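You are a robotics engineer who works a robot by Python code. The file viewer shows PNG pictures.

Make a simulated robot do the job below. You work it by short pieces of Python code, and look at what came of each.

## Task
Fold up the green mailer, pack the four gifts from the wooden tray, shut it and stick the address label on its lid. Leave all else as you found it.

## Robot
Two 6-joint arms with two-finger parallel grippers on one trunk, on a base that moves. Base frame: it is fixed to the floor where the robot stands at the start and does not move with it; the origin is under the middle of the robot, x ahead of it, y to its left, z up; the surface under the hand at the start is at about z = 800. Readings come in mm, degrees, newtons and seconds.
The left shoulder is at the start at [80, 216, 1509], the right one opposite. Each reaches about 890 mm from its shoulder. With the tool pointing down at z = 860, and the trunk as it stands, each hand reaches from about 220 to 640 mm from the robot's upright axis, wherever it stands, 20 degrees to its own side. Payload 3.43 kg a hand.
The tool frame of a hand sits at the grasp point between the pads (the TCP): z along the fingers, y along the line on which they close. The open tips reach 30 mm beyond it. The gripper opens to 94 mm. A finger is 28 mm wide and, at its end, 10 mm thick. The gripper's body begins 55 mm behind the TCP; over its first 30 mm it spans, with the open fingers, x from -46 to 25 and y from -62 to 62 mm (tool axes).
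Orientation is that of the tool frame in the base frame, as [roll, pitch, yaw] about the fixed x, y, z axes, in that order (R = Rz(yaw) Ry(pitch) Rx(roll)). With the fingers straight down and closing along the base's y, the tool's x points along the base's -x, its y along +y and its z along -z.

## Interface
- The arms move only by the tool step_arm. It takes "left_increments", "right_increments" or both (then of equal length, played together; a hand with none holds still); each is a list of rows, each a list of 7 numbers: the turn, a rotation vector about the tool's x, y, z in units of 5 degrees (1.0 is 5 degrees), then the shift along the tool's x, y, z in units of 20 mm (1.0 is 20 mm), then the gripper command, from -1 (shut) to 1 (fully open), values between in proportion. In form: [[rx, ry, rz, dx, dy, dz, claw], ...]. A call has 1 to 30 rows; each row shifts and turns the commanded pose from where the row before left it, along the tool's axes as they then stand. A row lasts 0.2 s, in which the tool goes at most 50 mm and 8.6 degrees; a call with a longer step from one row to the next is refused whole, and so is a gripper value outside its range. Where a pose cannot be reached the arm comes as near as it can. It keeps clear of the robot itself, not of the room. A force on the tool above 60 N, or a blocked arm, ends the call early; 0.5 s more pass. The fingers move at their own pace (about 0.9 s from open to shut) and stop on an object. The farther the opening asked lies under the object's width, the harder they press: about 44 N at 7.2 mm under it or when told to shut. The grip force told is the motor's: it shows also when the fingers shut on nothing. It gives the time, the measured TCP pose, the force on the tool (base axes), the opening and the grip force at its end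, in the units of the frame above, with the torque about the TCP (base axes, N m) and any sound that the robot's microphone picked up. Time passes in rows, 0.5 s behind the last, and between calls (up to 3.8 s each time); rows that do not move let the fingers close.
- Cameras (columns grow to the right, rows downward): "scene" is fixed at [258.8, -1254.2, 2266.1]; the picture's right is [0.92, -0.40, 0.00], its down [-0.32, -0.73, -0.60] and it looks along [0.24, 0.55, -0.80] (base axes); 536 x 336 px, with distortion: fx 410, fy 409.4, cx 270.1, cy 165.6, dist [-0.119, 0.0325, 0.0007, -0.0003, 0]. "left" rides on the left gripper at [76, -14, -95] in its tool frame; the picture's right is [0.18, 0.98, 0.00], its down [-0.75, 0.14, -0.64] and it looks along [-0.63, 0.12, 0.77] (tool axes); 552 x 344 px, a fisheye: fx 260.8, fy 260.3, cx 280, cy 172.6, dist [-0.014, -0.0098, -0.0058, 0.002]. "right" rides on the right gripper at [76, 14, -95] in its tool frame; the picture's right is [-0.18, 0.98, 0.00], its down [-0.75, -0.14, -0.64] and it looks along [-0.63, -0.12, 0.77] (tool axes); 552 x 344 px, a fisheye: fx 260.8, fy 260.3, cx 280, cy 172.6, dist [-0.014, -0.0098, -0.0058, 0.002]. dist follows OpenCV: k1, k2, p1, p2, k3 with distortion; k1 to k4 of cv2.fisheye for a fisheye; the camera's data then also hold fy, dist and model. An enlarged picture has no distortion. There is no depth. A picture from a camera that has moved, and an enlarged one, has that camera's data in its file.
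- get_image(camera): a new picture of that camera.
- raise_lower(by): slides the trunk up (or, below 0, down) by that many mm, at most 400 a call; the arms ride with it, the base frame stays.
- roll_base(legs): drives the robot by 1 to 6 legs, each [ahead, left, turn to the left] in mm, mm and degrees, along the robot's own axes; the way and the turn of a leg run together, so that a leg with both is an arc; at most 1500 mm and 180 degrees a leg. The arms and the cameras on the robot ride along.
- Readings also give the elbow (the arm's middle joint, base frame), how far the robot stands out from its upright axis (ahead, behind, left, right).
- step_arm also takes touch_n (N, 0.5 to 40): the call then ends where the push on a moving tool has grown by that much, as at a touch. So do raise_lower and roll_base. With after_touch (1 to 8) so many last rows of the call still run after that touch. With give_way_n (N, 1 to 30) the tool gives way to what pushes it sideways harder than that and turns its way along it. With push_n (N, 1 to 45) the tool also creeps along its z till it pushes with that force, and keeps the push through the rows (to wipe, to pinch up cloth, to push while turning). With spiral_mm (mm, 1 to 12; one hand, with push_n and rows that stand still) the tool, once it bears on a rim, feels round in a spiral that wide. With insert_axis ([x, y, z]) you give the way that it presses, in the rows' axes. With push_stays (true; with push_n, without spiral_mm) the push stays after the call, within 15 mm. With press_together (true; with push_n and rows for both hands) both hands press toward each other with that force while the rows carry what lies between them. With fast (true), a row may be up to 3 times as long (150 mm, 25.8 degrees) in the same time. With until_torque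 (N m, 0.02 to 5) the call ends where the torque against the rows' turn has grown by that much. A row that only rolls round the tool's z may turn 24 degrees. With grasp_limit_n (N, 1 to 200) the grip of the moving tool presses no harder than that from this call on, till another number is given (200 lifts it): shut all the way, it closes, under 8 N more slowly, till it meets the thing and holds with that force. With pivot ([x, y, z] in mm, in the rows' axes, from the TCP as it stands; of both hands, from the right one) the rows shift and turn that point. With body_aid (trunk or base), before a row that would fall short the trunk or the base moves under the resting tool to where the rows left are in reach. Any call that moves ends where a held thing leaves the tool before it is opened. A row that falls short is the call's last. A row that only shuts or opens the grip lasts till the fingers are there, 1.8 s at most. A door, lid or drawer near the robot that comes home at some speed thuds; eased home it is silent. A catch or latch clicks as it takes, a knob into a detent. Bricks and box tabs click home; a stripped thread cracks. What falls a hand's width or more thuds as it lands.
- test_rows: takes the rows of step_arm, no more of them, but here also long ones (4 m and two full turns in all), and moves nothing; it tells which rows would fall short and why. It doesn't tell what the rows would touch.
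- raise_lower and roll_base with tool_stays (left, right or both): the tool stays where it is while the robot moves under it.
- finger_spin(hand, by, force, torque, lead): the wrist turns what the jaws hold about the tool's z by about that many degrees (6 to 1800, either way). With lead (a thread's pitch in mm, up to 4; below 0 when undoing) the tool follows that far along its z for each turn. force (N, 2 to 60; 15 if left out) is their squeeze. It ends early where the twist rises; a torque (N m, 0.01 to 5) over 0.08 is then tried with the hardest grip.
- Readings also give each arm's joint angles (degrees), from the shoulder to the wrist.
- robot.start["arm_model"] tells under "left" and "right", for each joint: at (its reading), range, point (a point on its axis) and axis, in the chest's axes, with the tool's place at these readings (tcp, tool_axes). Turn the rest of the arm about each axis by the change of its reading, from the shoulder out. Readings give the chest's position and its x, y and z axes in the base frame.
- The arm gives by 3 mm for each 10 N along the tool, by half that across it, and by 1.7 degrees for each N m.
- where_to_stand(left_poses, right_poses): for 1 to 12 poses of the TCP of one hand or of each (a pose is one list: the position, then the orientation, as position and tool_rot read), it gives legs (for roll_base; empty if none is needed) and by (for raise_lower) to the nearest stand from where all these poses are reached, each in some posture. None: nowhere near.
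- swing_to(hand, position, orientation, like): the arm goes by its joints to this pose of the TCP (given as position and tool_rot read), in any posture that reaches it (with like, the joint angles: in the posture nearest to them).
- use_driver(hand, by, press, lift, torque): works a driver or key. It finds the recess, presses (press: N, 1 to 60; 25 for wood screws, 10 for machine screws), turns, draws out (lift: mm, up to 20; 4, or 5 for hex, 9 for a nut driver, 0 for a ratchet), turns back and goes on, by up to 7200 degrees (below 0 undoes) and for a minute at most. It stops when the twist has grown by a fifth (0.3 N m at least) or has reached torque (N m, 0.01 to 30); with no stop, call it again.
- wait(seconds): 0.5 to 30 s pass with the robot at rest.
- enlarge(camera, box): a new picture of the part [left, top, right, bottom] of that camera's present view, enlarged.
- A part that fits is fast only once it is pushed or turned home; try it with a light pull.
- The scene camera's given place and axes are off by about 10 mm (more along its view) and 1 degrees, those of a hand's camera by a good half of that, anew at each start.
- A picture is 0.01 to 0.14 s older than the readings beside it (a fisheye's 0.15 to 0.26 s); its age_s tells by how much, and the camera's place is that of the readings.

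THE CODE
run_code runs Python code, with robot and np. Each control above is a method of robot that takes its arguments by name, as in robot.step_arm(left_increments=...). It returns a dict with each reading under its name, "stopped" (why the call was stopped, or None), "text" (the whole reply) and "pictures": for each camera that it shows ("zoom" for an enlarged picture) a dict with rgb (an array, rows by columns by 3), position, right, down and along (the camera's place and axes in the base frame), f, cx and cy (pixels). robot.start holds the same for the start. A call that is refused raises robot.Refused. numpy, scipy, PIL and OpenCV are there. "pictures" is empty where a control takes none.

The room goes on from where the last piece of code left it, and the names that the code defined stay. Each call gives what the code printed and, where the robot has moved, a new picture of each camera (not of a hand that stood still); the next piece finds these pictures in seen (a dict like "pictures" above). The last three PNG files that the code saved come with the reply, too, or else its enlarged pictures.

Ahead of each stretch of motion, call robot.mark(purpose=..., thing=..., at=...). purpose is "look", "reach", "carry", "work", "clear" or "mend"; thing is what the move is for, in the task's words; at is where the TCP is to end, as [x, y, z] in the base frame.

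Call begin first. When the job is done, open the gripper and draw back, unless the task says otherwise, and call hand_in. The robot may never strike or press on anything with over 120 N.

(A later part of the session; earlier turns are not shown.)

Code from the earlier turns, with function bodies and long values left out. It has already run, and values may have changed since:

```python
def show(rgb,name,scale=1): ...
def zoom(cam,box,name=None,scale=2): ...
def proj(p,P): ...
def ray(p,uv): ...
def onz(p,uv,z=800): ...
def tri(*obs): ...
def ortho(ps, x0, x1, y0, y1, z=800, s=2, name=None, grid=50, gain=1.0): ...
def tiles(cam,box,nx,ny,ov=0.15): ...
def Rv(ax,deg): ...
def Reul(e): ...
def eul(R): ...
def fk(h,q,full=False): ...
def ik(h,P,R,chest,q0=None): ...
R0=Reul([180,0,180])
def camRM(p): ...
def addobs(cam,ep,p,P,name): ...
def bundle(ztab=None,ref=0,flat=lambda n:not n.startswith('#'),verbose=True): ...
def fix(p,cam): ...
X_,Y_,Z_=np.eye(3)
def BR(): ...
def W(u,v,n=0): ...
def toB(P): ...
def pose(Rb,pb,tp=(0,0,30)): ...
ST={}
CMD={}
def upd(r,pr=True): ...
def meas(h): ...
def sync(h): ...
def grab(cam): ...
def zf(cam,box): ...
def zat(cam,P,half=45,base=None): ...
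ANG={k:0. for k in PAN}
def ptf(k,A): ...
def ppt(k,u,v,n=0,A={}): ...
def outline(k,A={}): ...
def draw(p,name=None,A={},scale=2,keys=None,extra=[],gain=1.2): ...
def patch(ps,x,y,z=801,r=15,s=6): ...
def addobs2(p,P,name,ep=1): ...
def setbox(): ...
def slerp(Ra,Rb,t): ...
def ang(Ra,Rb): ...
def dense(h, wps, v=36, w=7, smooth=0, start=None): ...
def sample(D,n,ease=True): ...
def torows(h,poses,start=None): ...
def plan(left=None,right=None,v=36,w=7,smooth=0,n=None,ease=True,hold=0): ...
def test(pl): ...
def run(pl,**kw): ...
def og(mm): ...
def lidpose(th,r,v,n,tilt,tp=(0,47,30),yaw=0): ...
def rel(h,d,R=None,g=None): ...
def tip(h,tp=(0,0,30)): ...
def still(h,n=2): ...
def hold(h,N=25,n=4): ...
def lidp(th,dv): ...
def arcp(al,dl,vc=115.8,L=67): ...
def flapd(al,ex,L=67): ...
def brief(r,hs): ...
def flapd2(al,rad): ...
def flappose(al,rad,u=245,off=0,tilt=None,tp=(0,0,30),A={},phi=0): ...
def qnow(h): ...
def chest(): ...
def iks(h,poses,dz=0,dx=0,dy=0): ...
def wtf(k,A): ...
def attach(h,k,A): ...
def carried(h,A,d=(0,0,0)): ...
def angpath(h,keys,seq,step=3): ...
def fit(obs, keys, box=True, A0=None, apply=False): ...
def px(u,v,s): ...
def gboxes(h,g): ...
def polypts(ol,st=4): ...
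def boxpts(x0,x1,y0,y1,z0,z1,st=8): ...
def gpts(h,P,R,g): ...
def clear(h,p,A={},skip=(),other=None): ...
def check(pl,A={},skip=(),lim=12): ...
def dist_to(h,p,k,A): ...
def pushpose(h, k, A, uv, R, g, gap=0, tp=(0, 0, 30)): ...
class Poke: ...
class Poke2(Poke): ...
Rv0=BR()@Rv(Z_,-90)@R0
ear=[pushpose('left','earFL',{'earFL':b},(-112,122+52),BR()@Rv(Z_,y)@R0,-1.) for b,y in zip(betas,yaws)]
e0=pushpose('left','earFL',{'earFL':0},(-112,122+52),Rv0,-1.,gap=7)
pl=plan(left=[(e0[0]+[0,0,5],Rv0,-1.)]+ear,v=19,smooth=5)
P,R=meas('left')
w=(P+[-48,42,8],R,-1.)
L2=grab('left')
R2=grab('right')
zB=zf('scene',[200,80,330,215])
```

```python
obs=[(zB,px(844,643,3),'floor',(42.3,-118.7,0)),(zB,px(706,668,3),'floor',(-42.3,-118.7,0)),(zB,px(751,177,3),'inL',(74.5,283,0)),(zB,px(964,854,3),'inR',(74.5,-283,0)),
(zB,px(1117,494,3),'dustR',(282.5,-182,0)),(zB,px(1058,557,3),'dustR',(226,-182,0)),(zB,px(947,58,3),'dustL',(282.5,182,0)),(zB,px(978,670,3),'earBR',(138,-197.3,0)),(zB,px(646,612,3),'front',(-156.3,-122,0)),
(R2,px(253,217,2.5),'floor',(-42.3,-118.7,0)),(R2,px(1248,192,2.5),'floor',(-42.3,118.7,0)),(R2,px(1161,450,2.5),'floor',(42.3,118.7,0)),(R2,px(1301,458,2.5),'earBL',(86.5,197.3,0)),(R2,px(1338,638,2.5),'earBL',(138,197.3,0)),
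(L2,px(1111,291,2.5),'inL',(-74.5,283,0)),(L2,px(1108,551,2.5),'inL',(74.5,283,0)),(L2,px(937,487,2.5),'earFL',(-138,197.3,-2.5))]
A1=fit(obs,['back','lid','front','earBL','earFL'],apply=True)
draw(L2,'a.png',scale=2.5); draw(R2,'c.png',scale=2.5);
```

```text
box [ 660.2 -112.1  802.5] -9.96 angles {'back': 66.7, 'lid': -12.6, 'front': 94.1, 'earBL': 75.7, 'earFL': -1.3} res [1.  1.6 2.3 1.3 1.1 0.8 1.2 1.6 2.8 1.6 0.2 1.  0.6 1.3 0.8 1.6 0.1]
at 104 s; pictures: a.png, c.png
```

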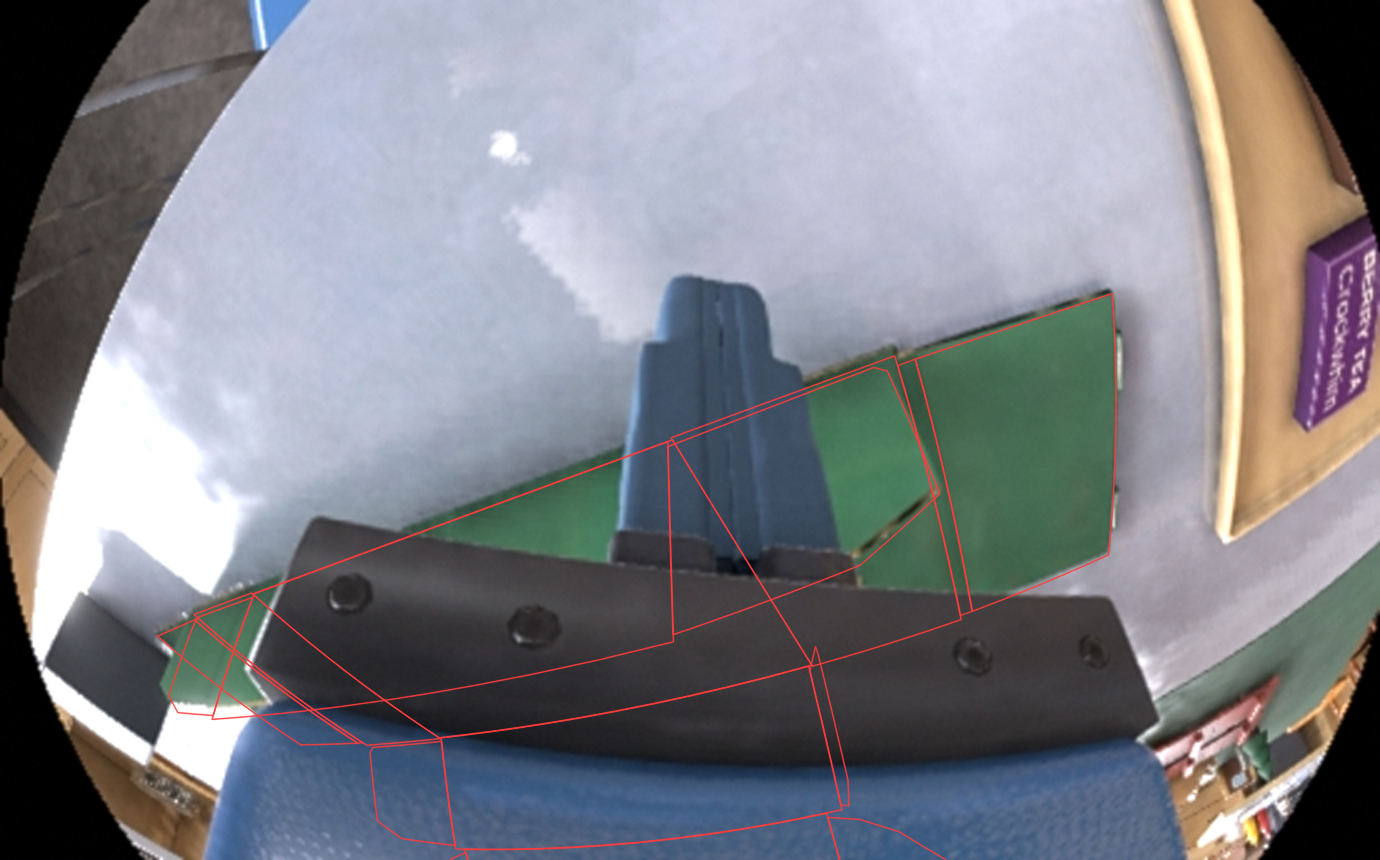

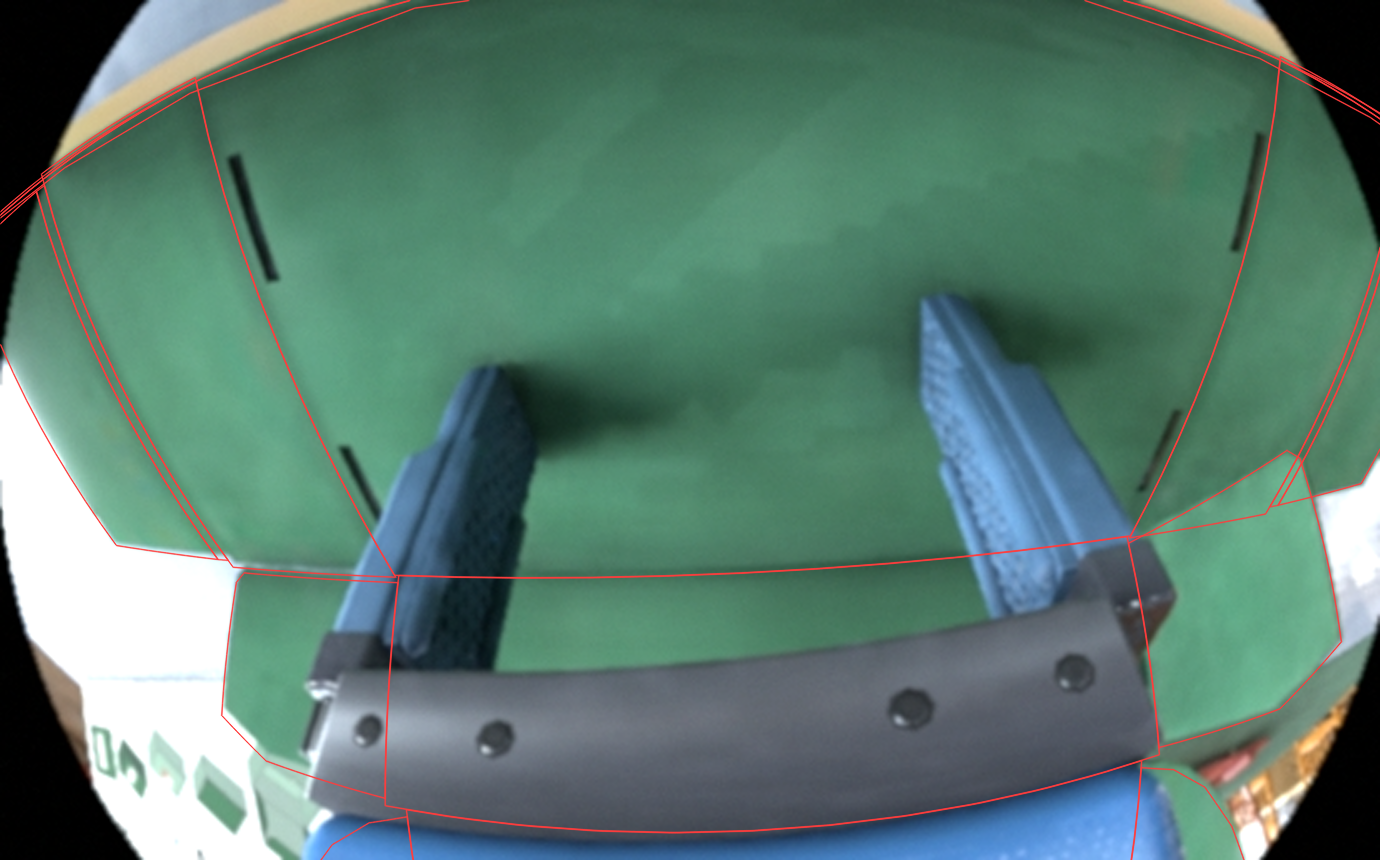

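```python
ANG.update(earFL=0,front=93.5)
def tiltR(d,a):
    d=np.array([d[0],d[1],0.]); return Rv(np.cross(d,Z_),a)   # fingers lean so that they point along d
print((tiltR((1,0),20)@R0)[:,2].round(2))
Rh=pose(Rv(Y_,3)@R0,(-63,-68,8))
P,R=meas('right'); CMD['right']=(CMD['right'][0]-8*Z_,CMD['right'][1])
print(CMD['right'][0],P)
A87={'front':87}
betas=[0,15,30,45,60,75,90,105,120,134]
yaws=np.linspace(-35,-5,len(betas))
ear=[pushpose('left','earFL',{'earFL':b,'front':87},(-(80+13+b*0.1),122+54),BR()@tiltR((1,-1),22)@Rv(Z_,y)@R0,-1.) for b,y in zip(betas,yaws)]
e0=pushpose('left','earFL',{'earFL':0,'front':87},(-93,122+54),ear[0][1],-1.,gap=8)
pl=plan(left=[e0],right=[(CMD['right'][0]+[-3,-2,20],CMD['right'][1]),(Rh[0]+[4,3,4],Rh[1]),Rh],v=24,smooth=6)
check(pl); test(pl)
oR=pose(Rv(Y_,-4)@R0,(-63,-68,0))+(1.,)
for b,p in zip(betas,ear): print(b,toB(p[0]+p[1]@[0,0,30]).round(),clear('left',p,{'earFL':b,'front':87},other=oR)[:3])
```

```text
[ 0.34  0.   -0.94]
[ 665.5 -131.2  826.1] [ 669.8 -127.5  831.9]
left 7 rows; near: {'table': (8.0, '', 6), 'earFL': (9.7, 'tip', 6)}
right 7 rows; near: {'floor': (2.2, 'tip', 0), 'table': (4.7, '', 0), 'front': (0.9, 'finger', 6), 'earFR': (0.9, 'finger', 6), 'outR': (7.3, 'tip', 6)}
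7 rows: every row is in reach
0 [-101.  176.   12.] [(0.1, 'earFL', 'tip'), (8.5, 'table', ''), (15.4, 'outL', 'tip')]
15 [-85. 179.  14.] [(0.0, 'earFL', 'tip'), (10.6, 'table', ''), (10.7, 'outL', 'tip')]
30 [-68. 177.  17.] [(0.0, 'earFL', 'tip'), (10.4, 'outL', 'tip'), (12.8, 'table', '')]
45 [-56. 173.  19.] [(0.1, 'earFL', 'tip'), (12.4, 'outL', 'tip'), (14.8, 'table', '')]
60 [-44. 166.  21.] [(0.1, 'earFL', 'tip'), (14.4, 'outL', 'tip'), (16.8, 'table', '')]
75 [-34. 154.  23.] [(0.0, 'earFL', 'tip'), (16.3, 'outL', 'tip'), (18.7, 'table', '')]
90 [-27. 138.  25.] [(0.1, 'earFL', 'tip'), (18.0, 'outL', 'tip'), (20.5, 'table', '')]
105 [-25. 123.  26.] [(0.1, 'earFL', 'tip'), (19.6, 'outL', 'tip'), (21.8, 'floor', 'tip')]
120 [-25. 113.  28.] [(0.0, 'earFL', 'finger'), (21.1, 'floor', 'tip'), (21.1, 'outL', 'tip')]
134 [-26. 102.  29.] [(0.0, 'earFL', 'finger'), (22.5, 'floor', 'tip'), (24.2, 'outL', 'tip')]
at 104 s; pictures: scene
```

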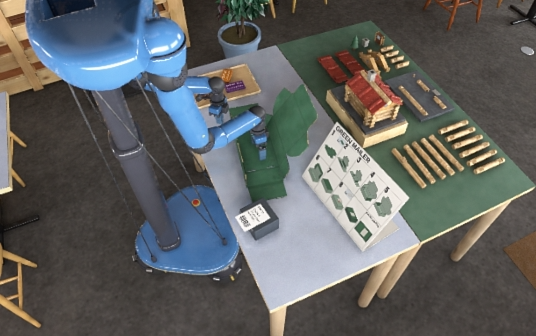

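```python
robot.mark(purpose='mend',thing='green mailer left front ear',at=e0[0].tolist())
r=run(pl)
print([toB(tip('right',(14,s*52,30))).round(1) for s in(1,-1)],toB(tip('right',(15,0,-47))).round(1))
DEEP={}
def hold2(h,N,poses,n0=4):
    P0,R0_=CMD[h]
    rows=still(h,n0)+torows(h,poses)+still(h,2)
    r=upd(robot.step_arm(**{h+'_increments':rows},push_n=N,push_stays=True),False)
    P,R=(poses[-1][0],poses[-1][1]) if poses else (P0,R0_); m=meas(h)[0]
    CMD[h]=(np.array([P[0],P[1],m[2]-0.35*N]),R); brief(r,[h]); return r
def rotabout(p,axis,a,tp=(0,0,30)):
    T=p[0]+p[1]@np.array(tp,float); R=Rv(axis,a)@p[1]; return (T-R@np.array(tp,float),R)
ps=[rotabout(CMD['right'],BR()@Y_,-a)+(1.,) for a in (2.3,4.6,7)]
hold2('right',20,ps)
print([toB(tip('right',(14,s*52,30))).round(1) for s in(1,-1)],toB(tip('right',(15,0,-47))).round(1))
L2=grab('left'); draw(L2,'a.png',scale=2.5,A=A87)
zB=zf('scene',[200,80,330,215]); draw(zB,'b.png',scale=3,A=A87);
```

```text
t 105.9 stopped: None []
   left P [574.   88.3 842.2] c-m [ 2.8  1.  -0.4] 0.2 F [-0.7, -0.3, -0.4] T [0.0, 0.02, 0.03] open 0.1 0.0 q [4, -24, 0, 98, 21, -64, -56]
   right P [ 588.7 -167.6  838.3] c-m [-0.8 -0.8  2.2] 0.4 F [0.3, -0.4, 0.4] T [-0.02, 0.02, 0.01] open 93.9 0.0 q [-26, -10, 0, 89, 2, -82, 35]
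[array([-76.7, -15. ,   6.8]), array([ -76. , -119. ,    6.4])] [-73.3 -67.3  83.5]
t 108.0 stopped: None []
   left P [574.2  89.4 841.8] c-m [ 2.6 -0.1 -0. ] 0.3 F [-0.4, -1.0, 0.2] T [-0.02, 0.0, 0.01] open 0.1 0.1 q [4, -24, 0, 98, 21, -64, -56]
   right P [ 585.9 -166.   834.2] c-m [-1.6 -1.8 -7. ] 0.3 F [-1.2, -3.0, 20.8] T [-0.04, 0.25, 0.01] open 93.9 0.1 q [-29, -12, 0, 90, -2, -75, 39]
[array([-76. , -14.1,   0.7]), array([ -75.7, -118.1,    1. ])] [-81.9 -65.8  77.6]
at 108 s; pictures: scene, right, left, a.png, b.png
```

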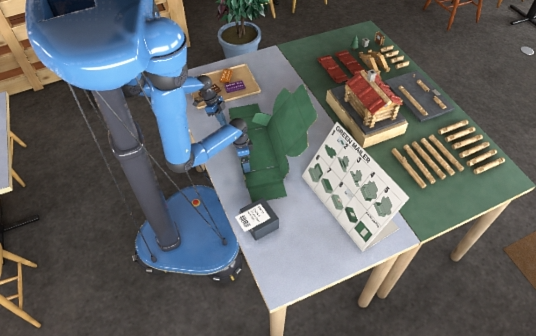

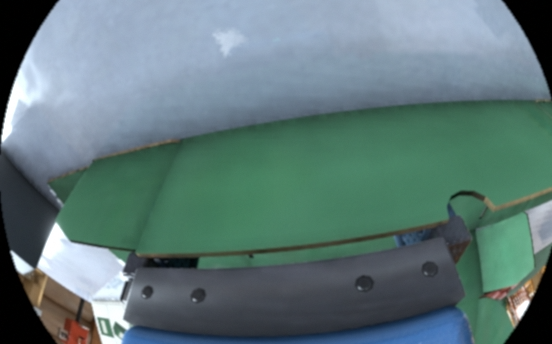

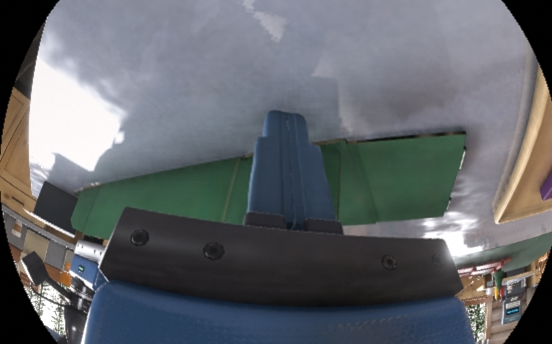

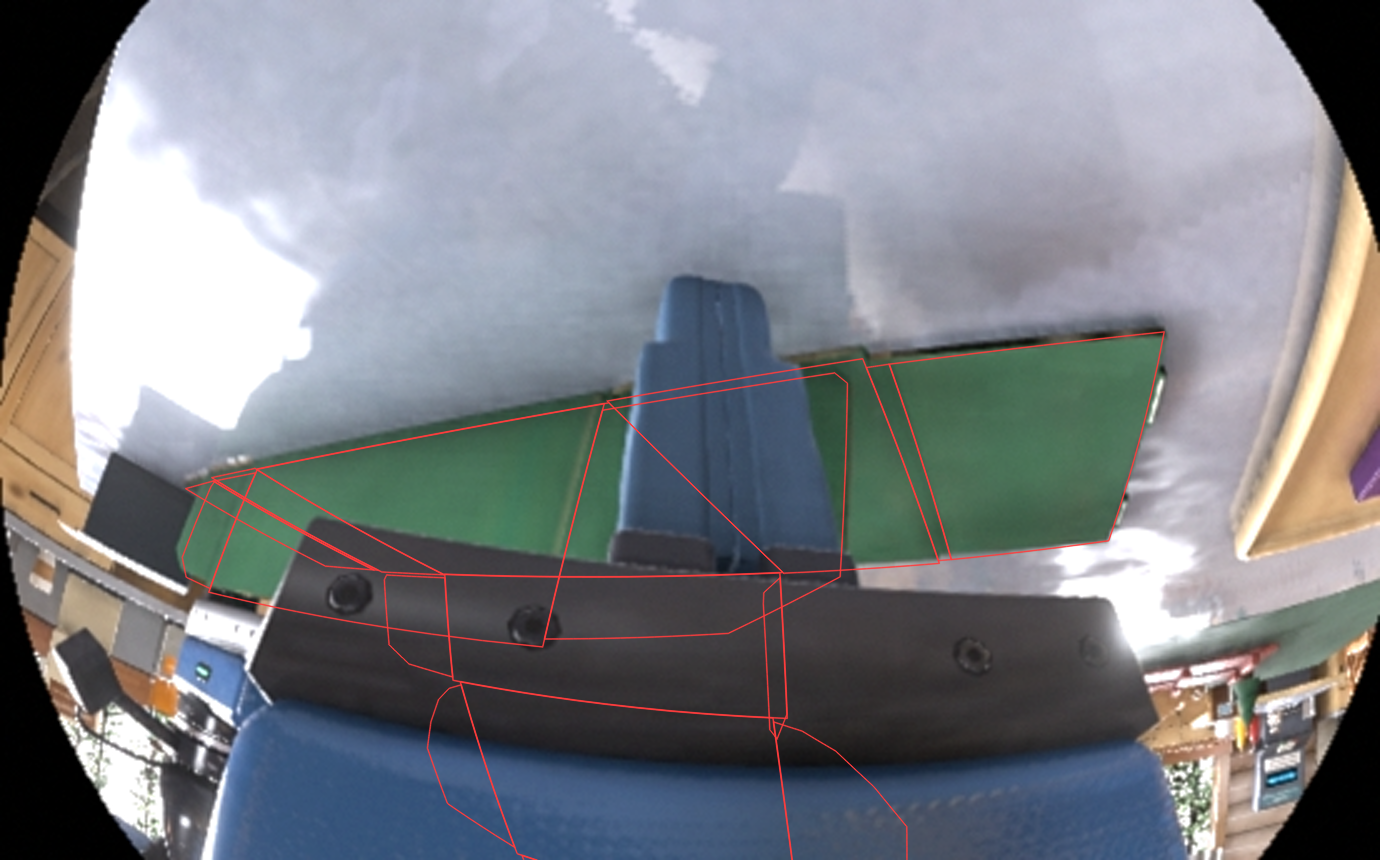

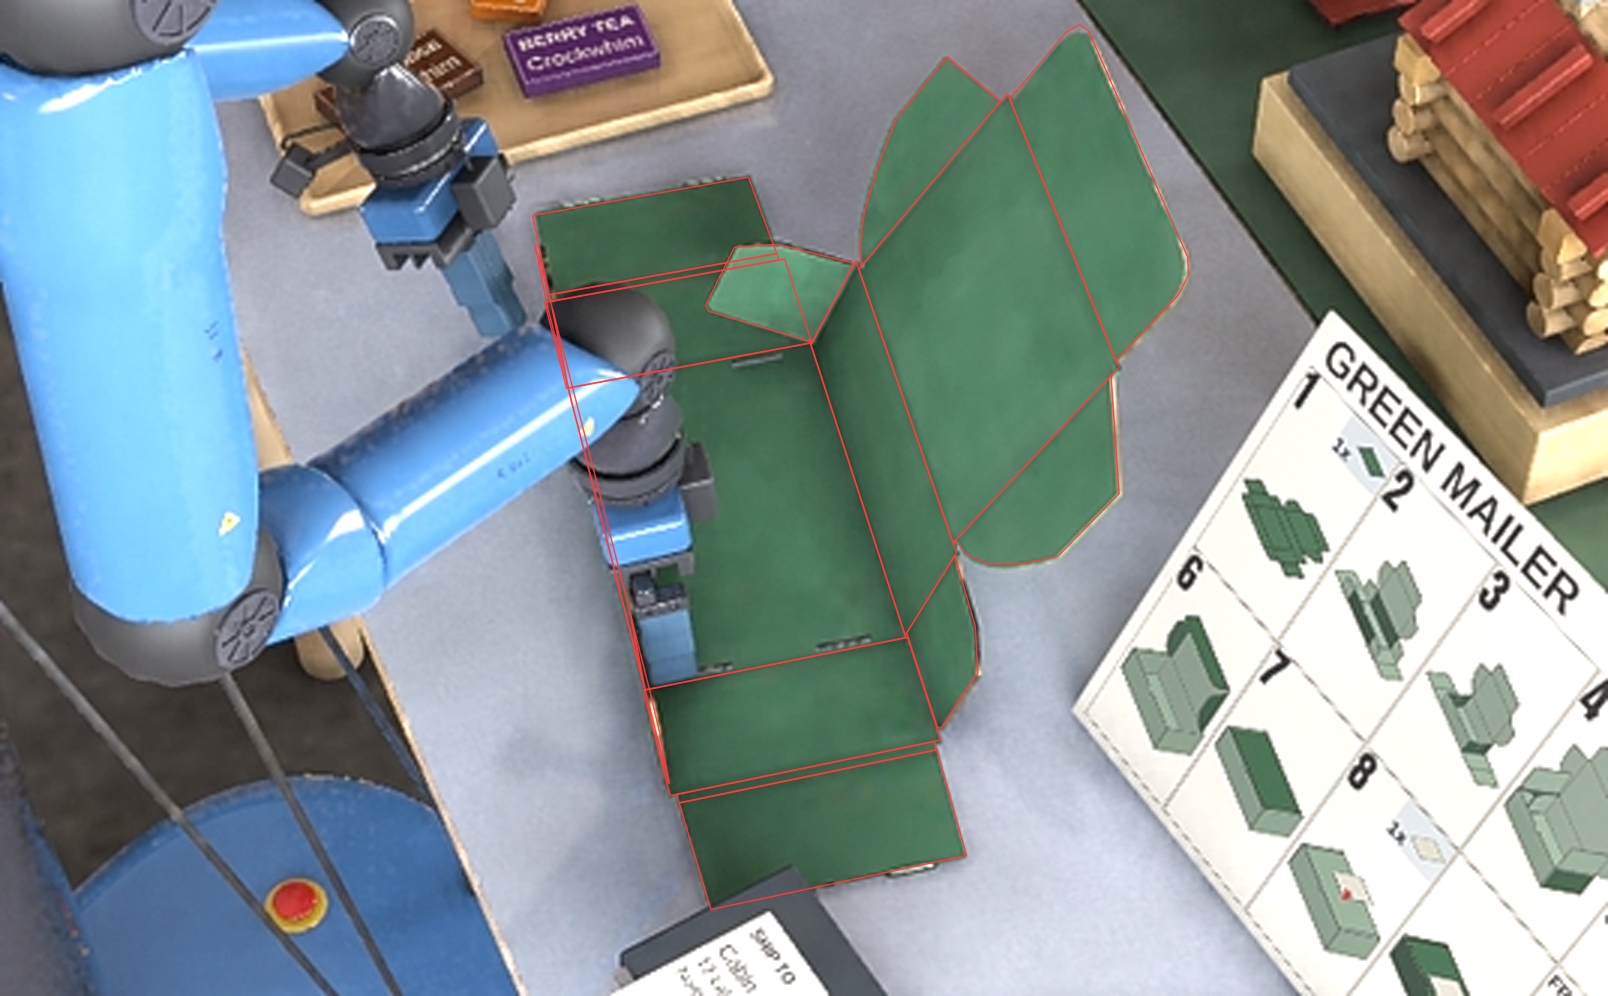

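```python
ANG.update(front=88)
robot.mark(purpose='work',thing='green mailer left front ear',at=ear[-1][0].tolist())
r=run(plan(left=ear[:4],v=16,n=5,ease=False))
if np.linalg.norm(ST['left_force'])<4.5 and not r['stopped']:
    r=run(plan(left=ear[4:],v=17,n=7,ease=False))
L2=grab('left'); draw(L2,'a.png',scale=2.5,A={'earFL':134},keys=['floor','front','earFL','outL']);
```

```text
t 109.4 stopped: None []
   left P [625.9  76.1 850.4] c-m [ 3.   1.  -1.3] 0.5 F [-1.6, 0.3, -0.7] T [0.04, 0.07, -0.04] open 0.1 0.3 q [0, -16, 0, 94, 19, -66, -40]
   right P [ 585.9 -166.   834.2] c-m [-1.6 -1.8 -7. ] 0.3 F [0.2, -3.2, 18.5] T [-0.08, 0.23, -0.03] open 93.9 0.0 q [-29, -12, 0, 90, -2, -75, 39]
t 111.5 stopped: None []
   left P [643.5   1.4 861.2] c-m [ 2.3  0.6 -1.6] 0.2 F [1.2, 0.2, 1.4] T [-0.01, 0.02, 0.03] open 0.1 0.0 q [-17, -13, 0, 93, 15, -64, -2]
   right P [ 585.9 -166.   834.2] c-m [-1.6 -1.8 -7. ] 0.3 F [0.6, -3.1, 19.3] T [-0.06, 0.26, -0.02] open 93.9 0.0 q [-29, -12, 0, 90, -2, -75, 39]
at 112 s; pictures: scene, left, a.png
```

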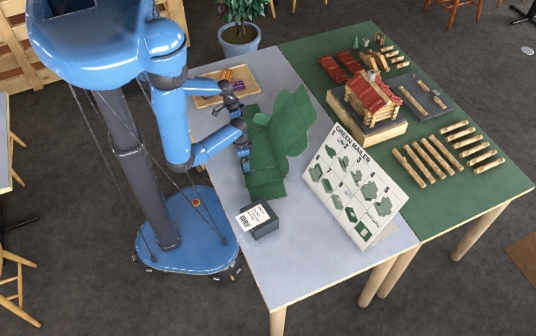

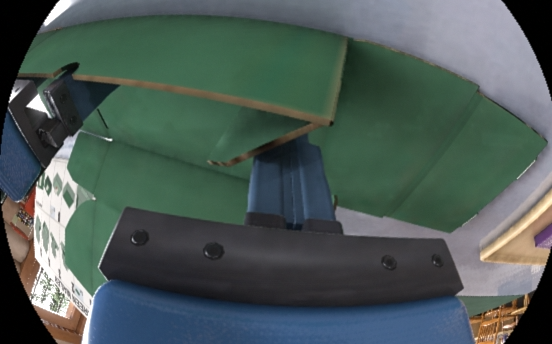

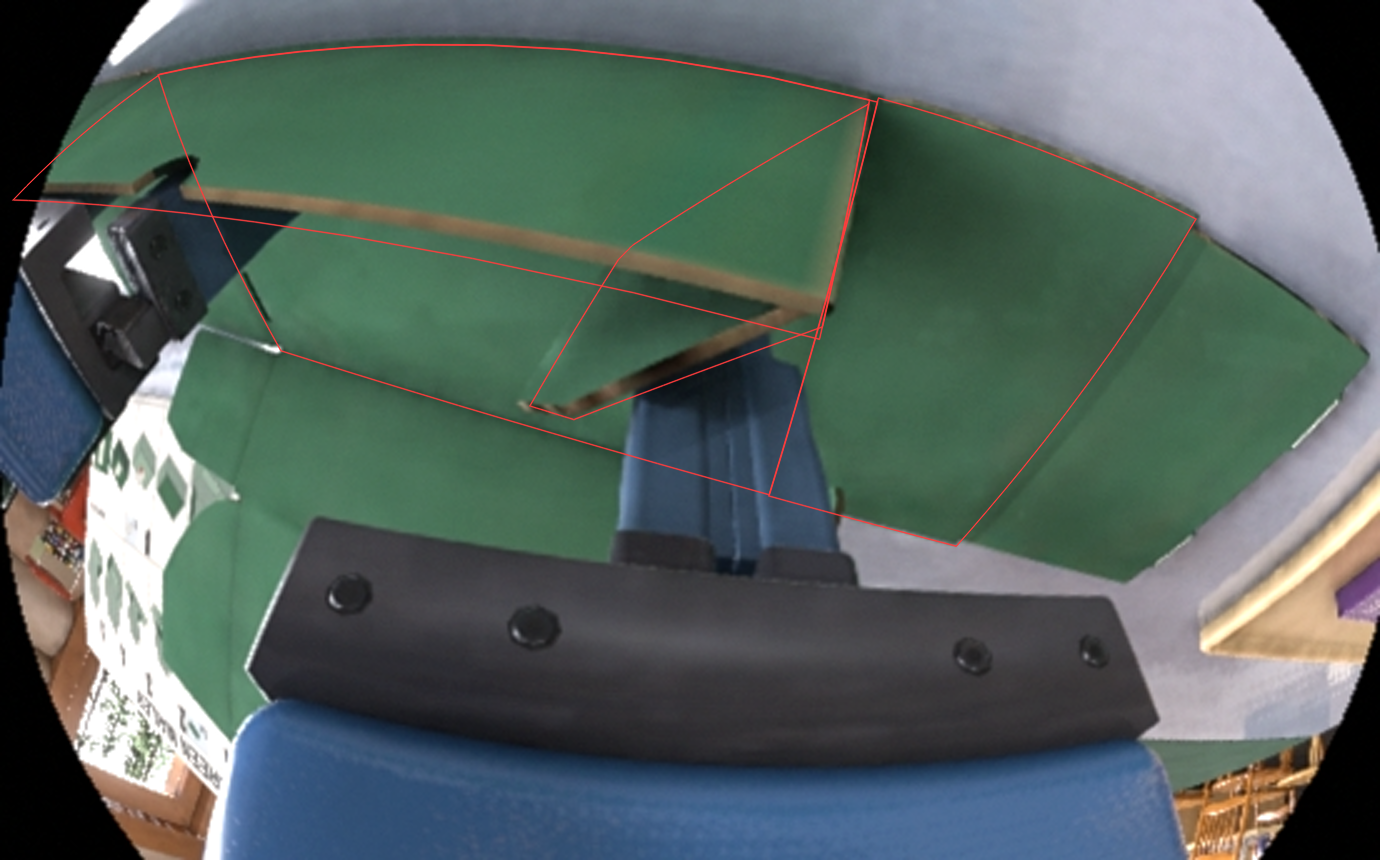

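```python
ANG.update(earFL=88)
TO=np.array([0,-10,30.]); Rs=BR()@Rv(X_,-1)@R0
e=ear[-1]
wps=[(e[0]+BR()@[2,30,3],e[1],-1.),(W(-8,215,28)-slerp(e[1],Rs,.7)@TO,slerp(e[1],Rs,.7),-1.),(W(0,291,14)-Rs@TO,Rs,-1.),(W(0,290,5)-Rs@TO,Rs,-1.)]
pl=plan(left=wps,v=30,smooth=8,hold=1); check(pl,skip=('earFL',))
robot.mark(purpose='reach',thing='green mailer left side wall',at=wps[-1][0].tolist())
r=run(pl); print(toB(tip('left',TO)))
L2=grab('left'); draw(L2,'a.png',scale=2.5)
zB=zf('scene',[225,80,305,170]); draw(zB,'b.png',scale=3);
```

```text
left 10 rows; near: {'inL': (6.9, 'tip', 8), 'table': (7.1, '', 8)}
t 114.3 stopped: None []
   left P [709.3 183.1 837.8] c-m [ 2.9  0.8 -0.5] 0.3 F [0.8, 0.0, 0.6] T [0.02, -0.01, 0.02] open 0.1 0.1 q [8, 4, 0, 74, 1, -79, -18]
   right P [ 585.9 -166.   834.2] c-m [-1.6 -1.8 -7. ] 0.3 F [0.0, -2.7, 19.6] T [-0.05, 0.24, -0.06] open 93.9 0.0 q [-29, -12, 0, 90, -2, -75, 39]
[ -2.67402747 288.59316285   5.51604906]
at 114 s; pictures: scene, left, a.png, b.png
```

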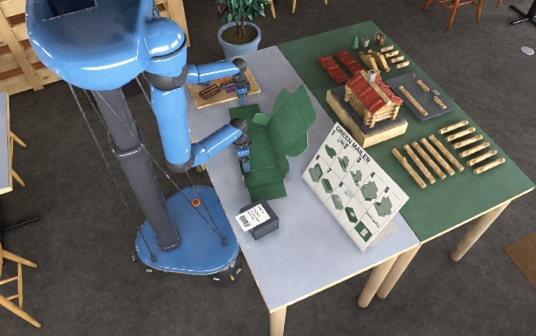

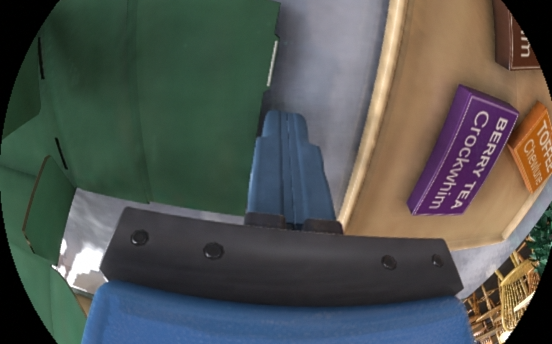

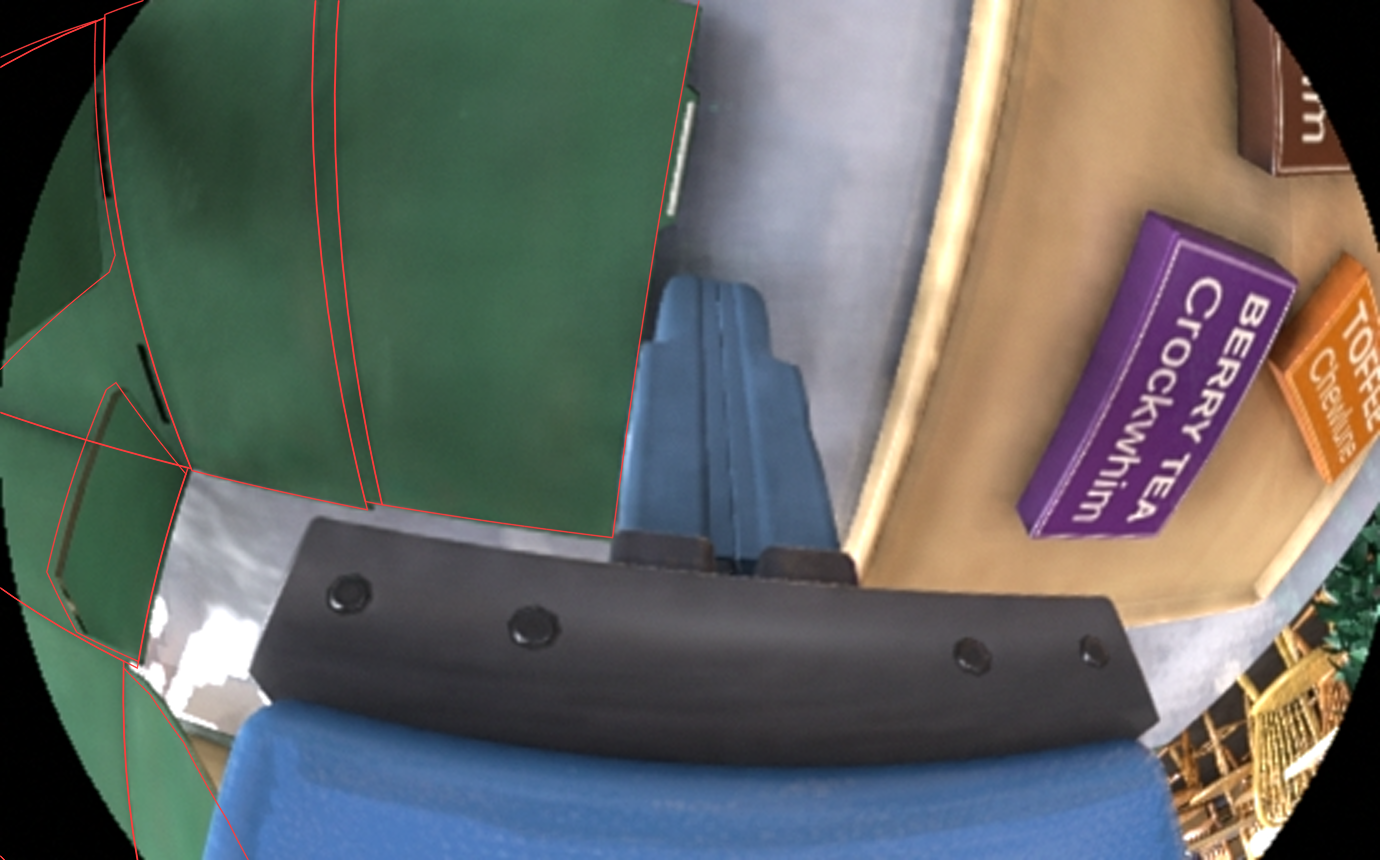

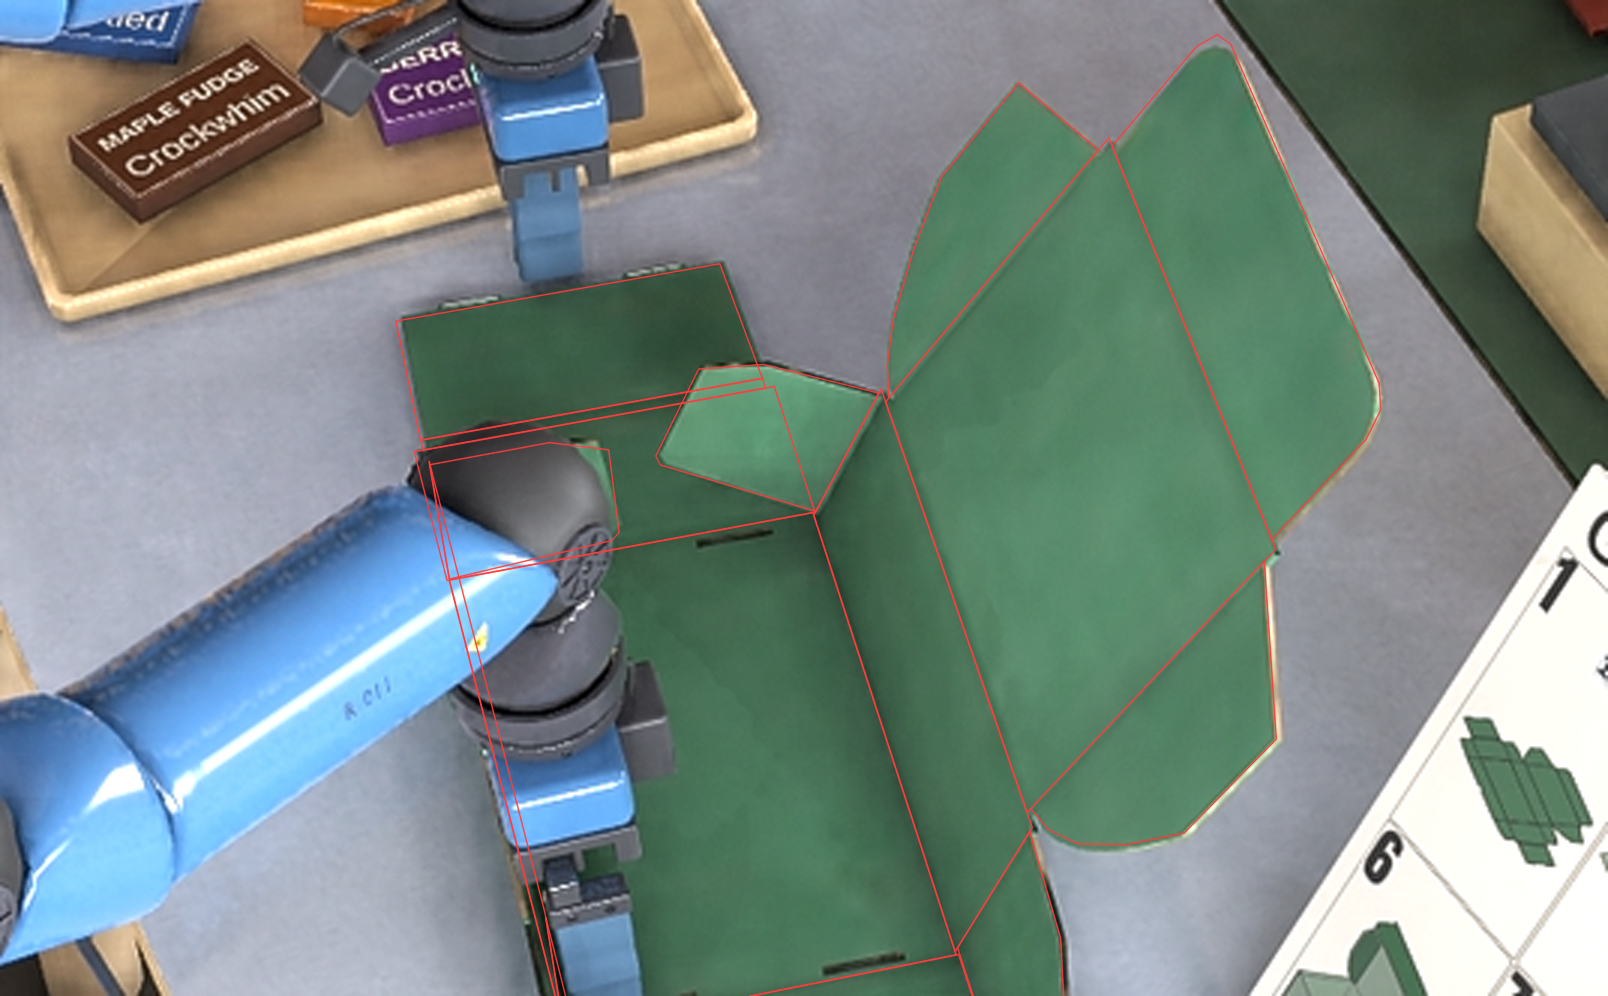

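```python
pk=Poke2('left',TO,(0,204.6,-1.25),(0,1,0))
b=toB(tip('left',TO))
r=run(plan(left=[rel('left',BR()@[1.5,286-b[1],-2.3-b[2]])],n=3,ease=False,hold=1)); b=toB(tip('left',TO)); print(b)
pk.off=CMD['left'][0]-meas('left')[0]
robot.mark(purpose='work',thing='green mailer left side wall',at=W(0,120,50).tolist())
pk.press(b[1]-283+4.0,dz=min(0,-2.4-b[2])); print(toB(tip('left',TO)))
```

```text
t 115.2 stopped: None []
   left P [710.6 180.6 831. ] c-m [ 2.6  0.5 -1.5] 0.4 F [-1.1, -0.2, 0.3] T [0.01, 0.03, 0.0] open 0.1 0.0 q [7, 5, 0, 72, 1, -77, -17]
   right P [ 585.9 -166.   834.2] c-m [-1.6 -1.8 -7. ] 0.3 F [0.5, -3.1, 19.5] T [-0.06, 0.24, 0.0] open 93.9 0.1 q [-29, -12, 0, 90, -2, -75, 39]
[ -0.9797586  286.35569763  -1.28395094]
t 116.3 stopped: None []
   left P [711.2 177.3 829.9] c-m [ 0.7 -3.4 -1.5] 0.6 F [1.0, 9.8, 1.6] T [0.26, -0.03, 0.04] open 0.1 0.1 q [6, 5, 0, 72, 0, -77, -16]
   right P [ 585.9 -165.9  834.2] c-m [-1.6 -1.9 -7. ] 0.3 F [-0.1, -4.9, 18.7] T [-0.03, 0.21, -0.04] open 93.9 0.1 q [-29, -12, 0, 90, -2, -75, 39]
   r 79.0 ang -0.9 (cmd 74.5 -0.9) Fn 9.8 Ft -1.8
[ 1.50067693e-01  2.83574088e+02 -2.51159234e+00]
at 116 s; pictures: scene, left
```

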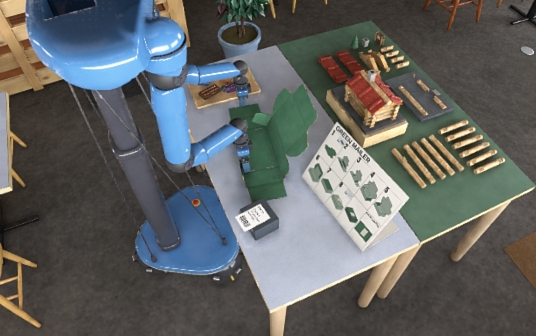

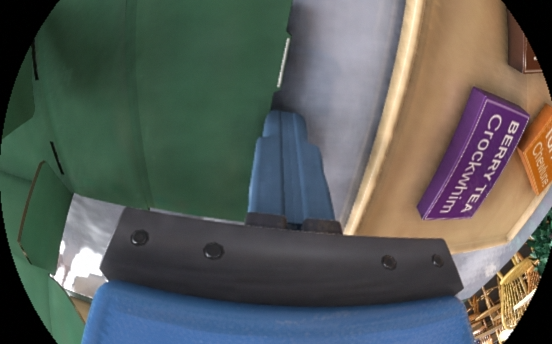

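```python
pk.arc(15,dr=0.5,step=3.2)
if pk.Fn>3: pk.arc(40,dr=float(np.clip((pk.Fn-6.5)*0.3,-1.5,1)),step=3.6)
L2=grab('left'); draw(L2,'a.png',scale=2.5,A={'ridgeL':20,'inL':20},keys=['outL','ridgeL','inL']);
```

```text
t 117.8 stopped: None []
   left P [710.7 175.2 850. ] c-m [ 0.9 -3.4 -1. ] 0.3 F [0.9, 7.8, 0.7] T [0.19, -0.02, -0.11] open 0.1 0.0 q [6, 4, 0, 77, 1, -81, -16]
   right P [ 585.9 -166.   834.2] c-m [-1.6 -1.8 -7. ] 0.3 F [0.9, -5.2, 19.9] T [-0.02, 0.23, -0.1] open 93.9 0.1 q [-29, -12, 0, 90, -2, -75, 39]
   r 79.0 ang 13.8 (cmd 75.0 15.0) Fn 7.8 Ft 1.2
t 119.7 stopped: None []
   left P [708.2 159.2 879.2] c-m [ 0.8 -1.8 -1.2] 0.3 F [0.2, 5.2, 1.0] T [0.13, -0.06, 0.04] open 0.1 0.1 q [4, 2, 0, 85, 1, -87, -14]
   right P [ 585.8 -166.   834.2] c-m [-1.5 -1.8 -7. ] 0.3 F [-0.5, -4.1, 18.6] T [-0.08, 0.19, -0.05] open 93.9 0.1 q [-29, -12, 0, 90, -2, -75, 39]
   r 77.3 ang 38.5 (cmd 75.4 40.0) Fn 4.7 Ft 2.4
at 120 s; pictures: scene, left, a.png
```

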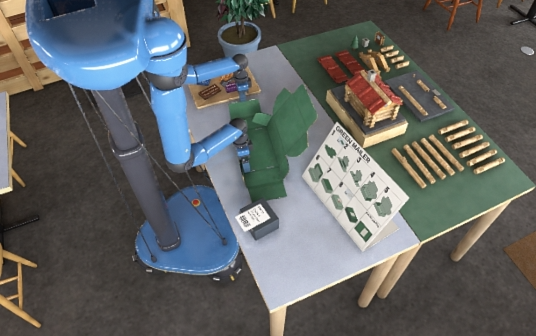

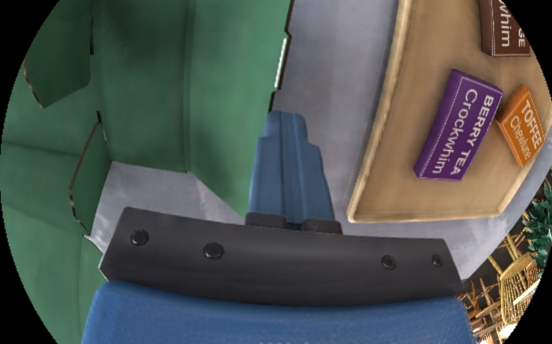

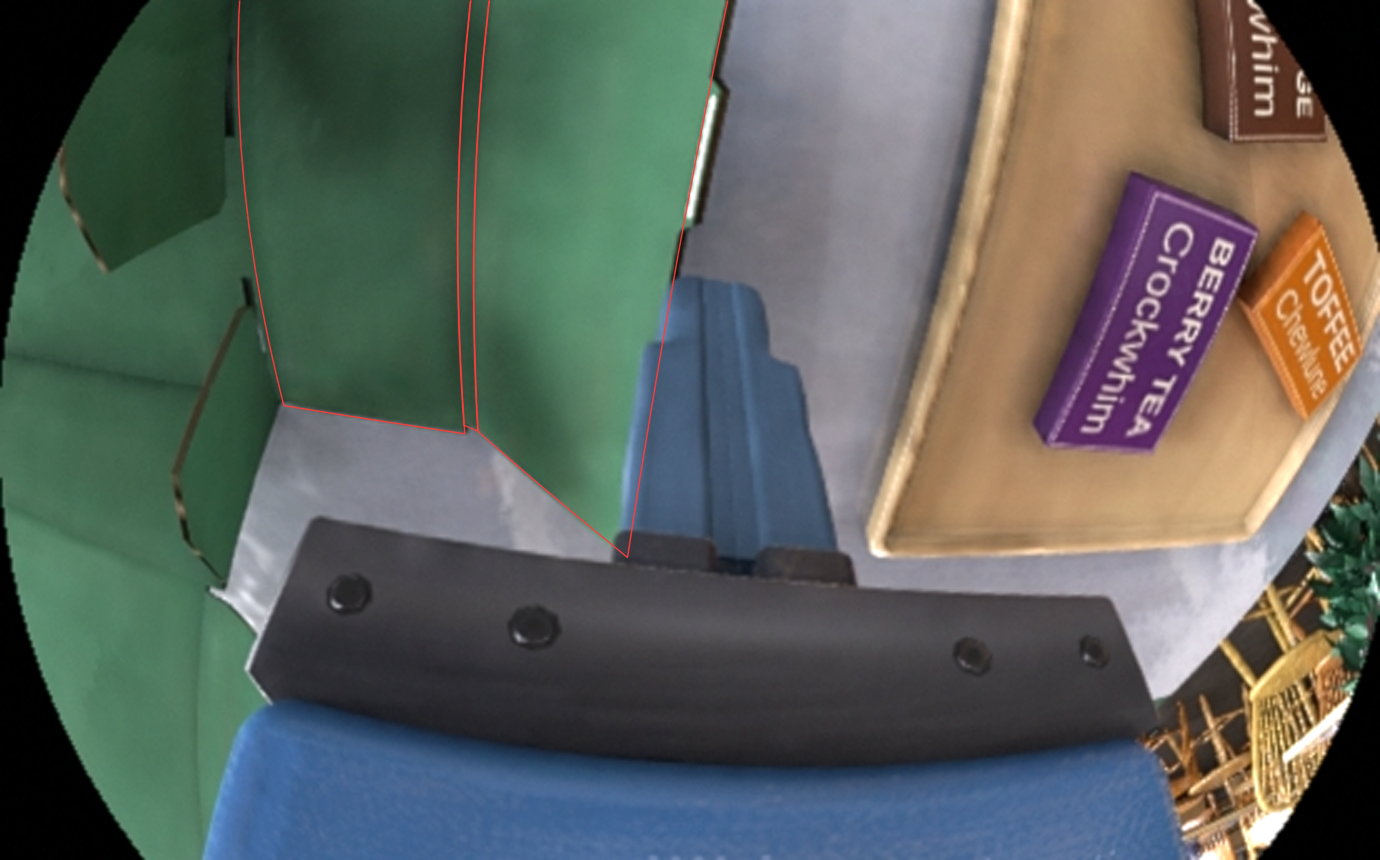

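```python
pk.arc(56,dr=-2.5,step=3.4,hold=0)
if pk.Fn>2 and pk.Fn<14: pk.arc(67,dr=-13,step=2.3)
L2=grab('left'); draw(L2,'a.png',scale=2.5,A={'ridgeL':35,'inL':35},keys=['outL','ridgeL','inL']);
```

```text
t 121.1 stopped: None []
   left P [704.5 143.3 892.6] c-m [ 1.6 -2.7 -2.6] 0.4 F [1.2, 6.8, 5.4] T [0.1, -0.06, 0.05] open 0.1 0.1 q [1, 1, 0, 88, 1, -89, -11]
   right P [ 585.8 -166.   834.2] c-m [-1.5 -1.8 -7. ] 0.2 F [-0.3, -3.9, 18.7] T [-0.06, 0.2, -0.06] open 93.9 0.1 q [-29, -12, 0, 90, -2, -75, 39]
   r 75.7 ang 54.3 (cmd 72.9 56.0) Fn 8.4 Ft 2.5
t 122.5 stopped: None []
   left P [702.8 124.5 887.1] c-m [ 0.3 -1.  -2.4] 0.1 F [1.4, 2.5, 2.1] T [0.01, -0.07, 0.04] open 0.1 0.1 q [-2, 0, 0, 87, 1, -88, -8]
   right P [ 585.8 -166.   834.2] c-m [-1.5 -1.8 -7. ] 0.3 F [-0.3, -4.0, 20.0] T [-0.05, 0.25, -0.08] open 93.9 0.1 q [-29, -12, 0, 90, -2, -75, 40]
   r 61.5 ang 65.8 (cmd 59.9 67.0) Fn 3.0 Ft 1.6
at 123 s; pictures: scene, left, a.png
```

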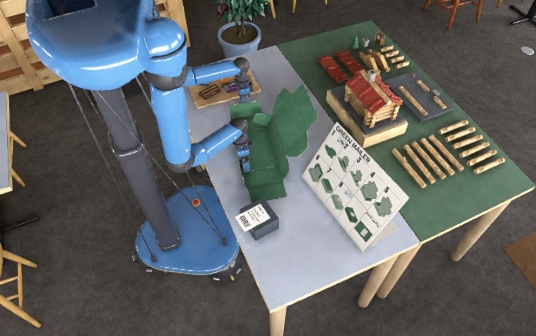

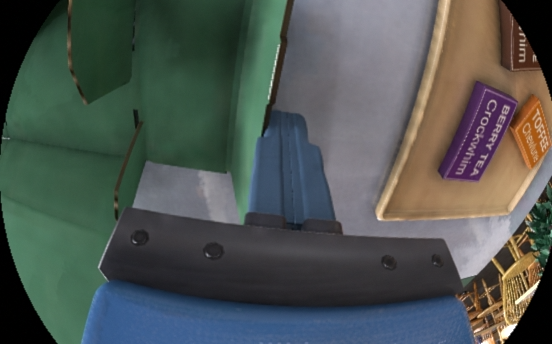

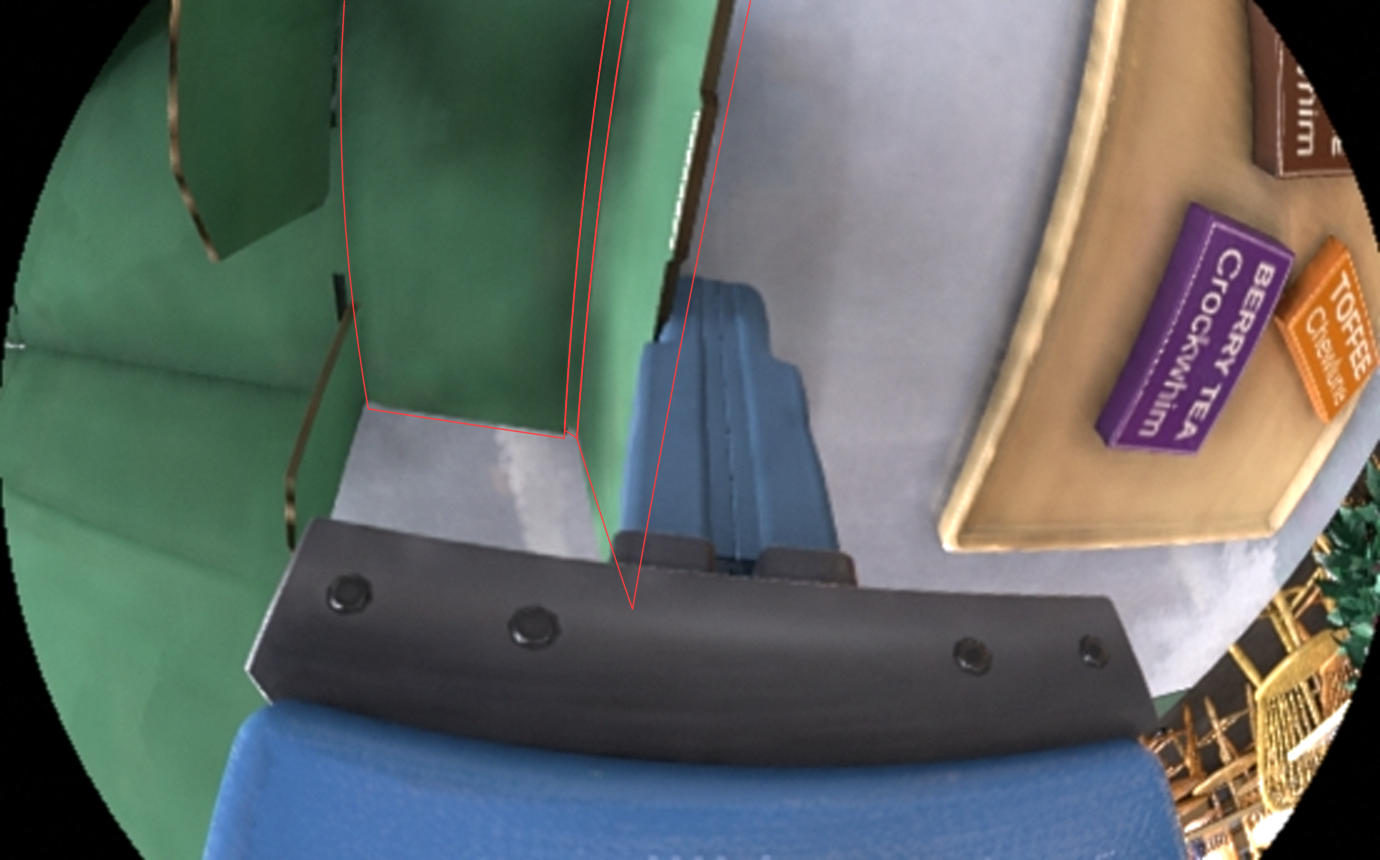

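```python
def sideA(t,th,f): return {'out'+t:th,'ridge'+t:f/2,'in'+t:f/2}
def sidetip(t,th,f,bite=19):
    s=1 if t=='L' else -1; A=sideA(t,th,f)
    if th+f<90: return ppt('in'+t,0,s*283,-2.5,A)-Z_*bite
    return ppt('in'+t,0,s*(283-bite),-2.5,A)
ST_=[(0,75),(8,70),(20,63),(35,58),(50,57),(58,57),(65,58),(78,63),(87,70),(90,80),(90,92),(90,105),(90,120),(90,135),(90,150),(90,165),(90,180)]
for s in ST_: print(s,toB(sidetip('L',*s)).round(1))
print(toB(tip('left',TO)),CMD['left'][0]-meas('left')[0])
```

```text
(0, 75) [ -0.  228.4  56.8]
(8, 70) [  0.  223.4  69.1]
(20, 63) [  0.  212.4  86.8]
(35, 58) [  0.  189.8 106.5]
(50, 57) [  0.  161.  120.2]
(58, 57) [ -0.  143.9 124.2]
(65, 58) [ -0.  127.7 125.2]
(78, 63) [  0.   95.7 119.3]
(87, 70) [  0.   73.8 107.2]
(90, 80) [ 0.  64.8 94.8]
(90, 92) [-0.  63.  82.6]
(90, 105) [ 0.  63.9 69.4]
(90, 120) [ 0.  68.4 54.9]
(90, 135) [ 0.  76.5 42.2]
(90, 150) [-0.  87.5 32. ]
(90, 165) [ -0.  100.7  24.9]
(90, 180) [  0.  115.1  21.6]
[  1.0967514  229.80419487  54.79754845] [ 0.28452387 -0.96942716 -2.38864912]
at 123 s; pictures: none, as the robot has not moved
```

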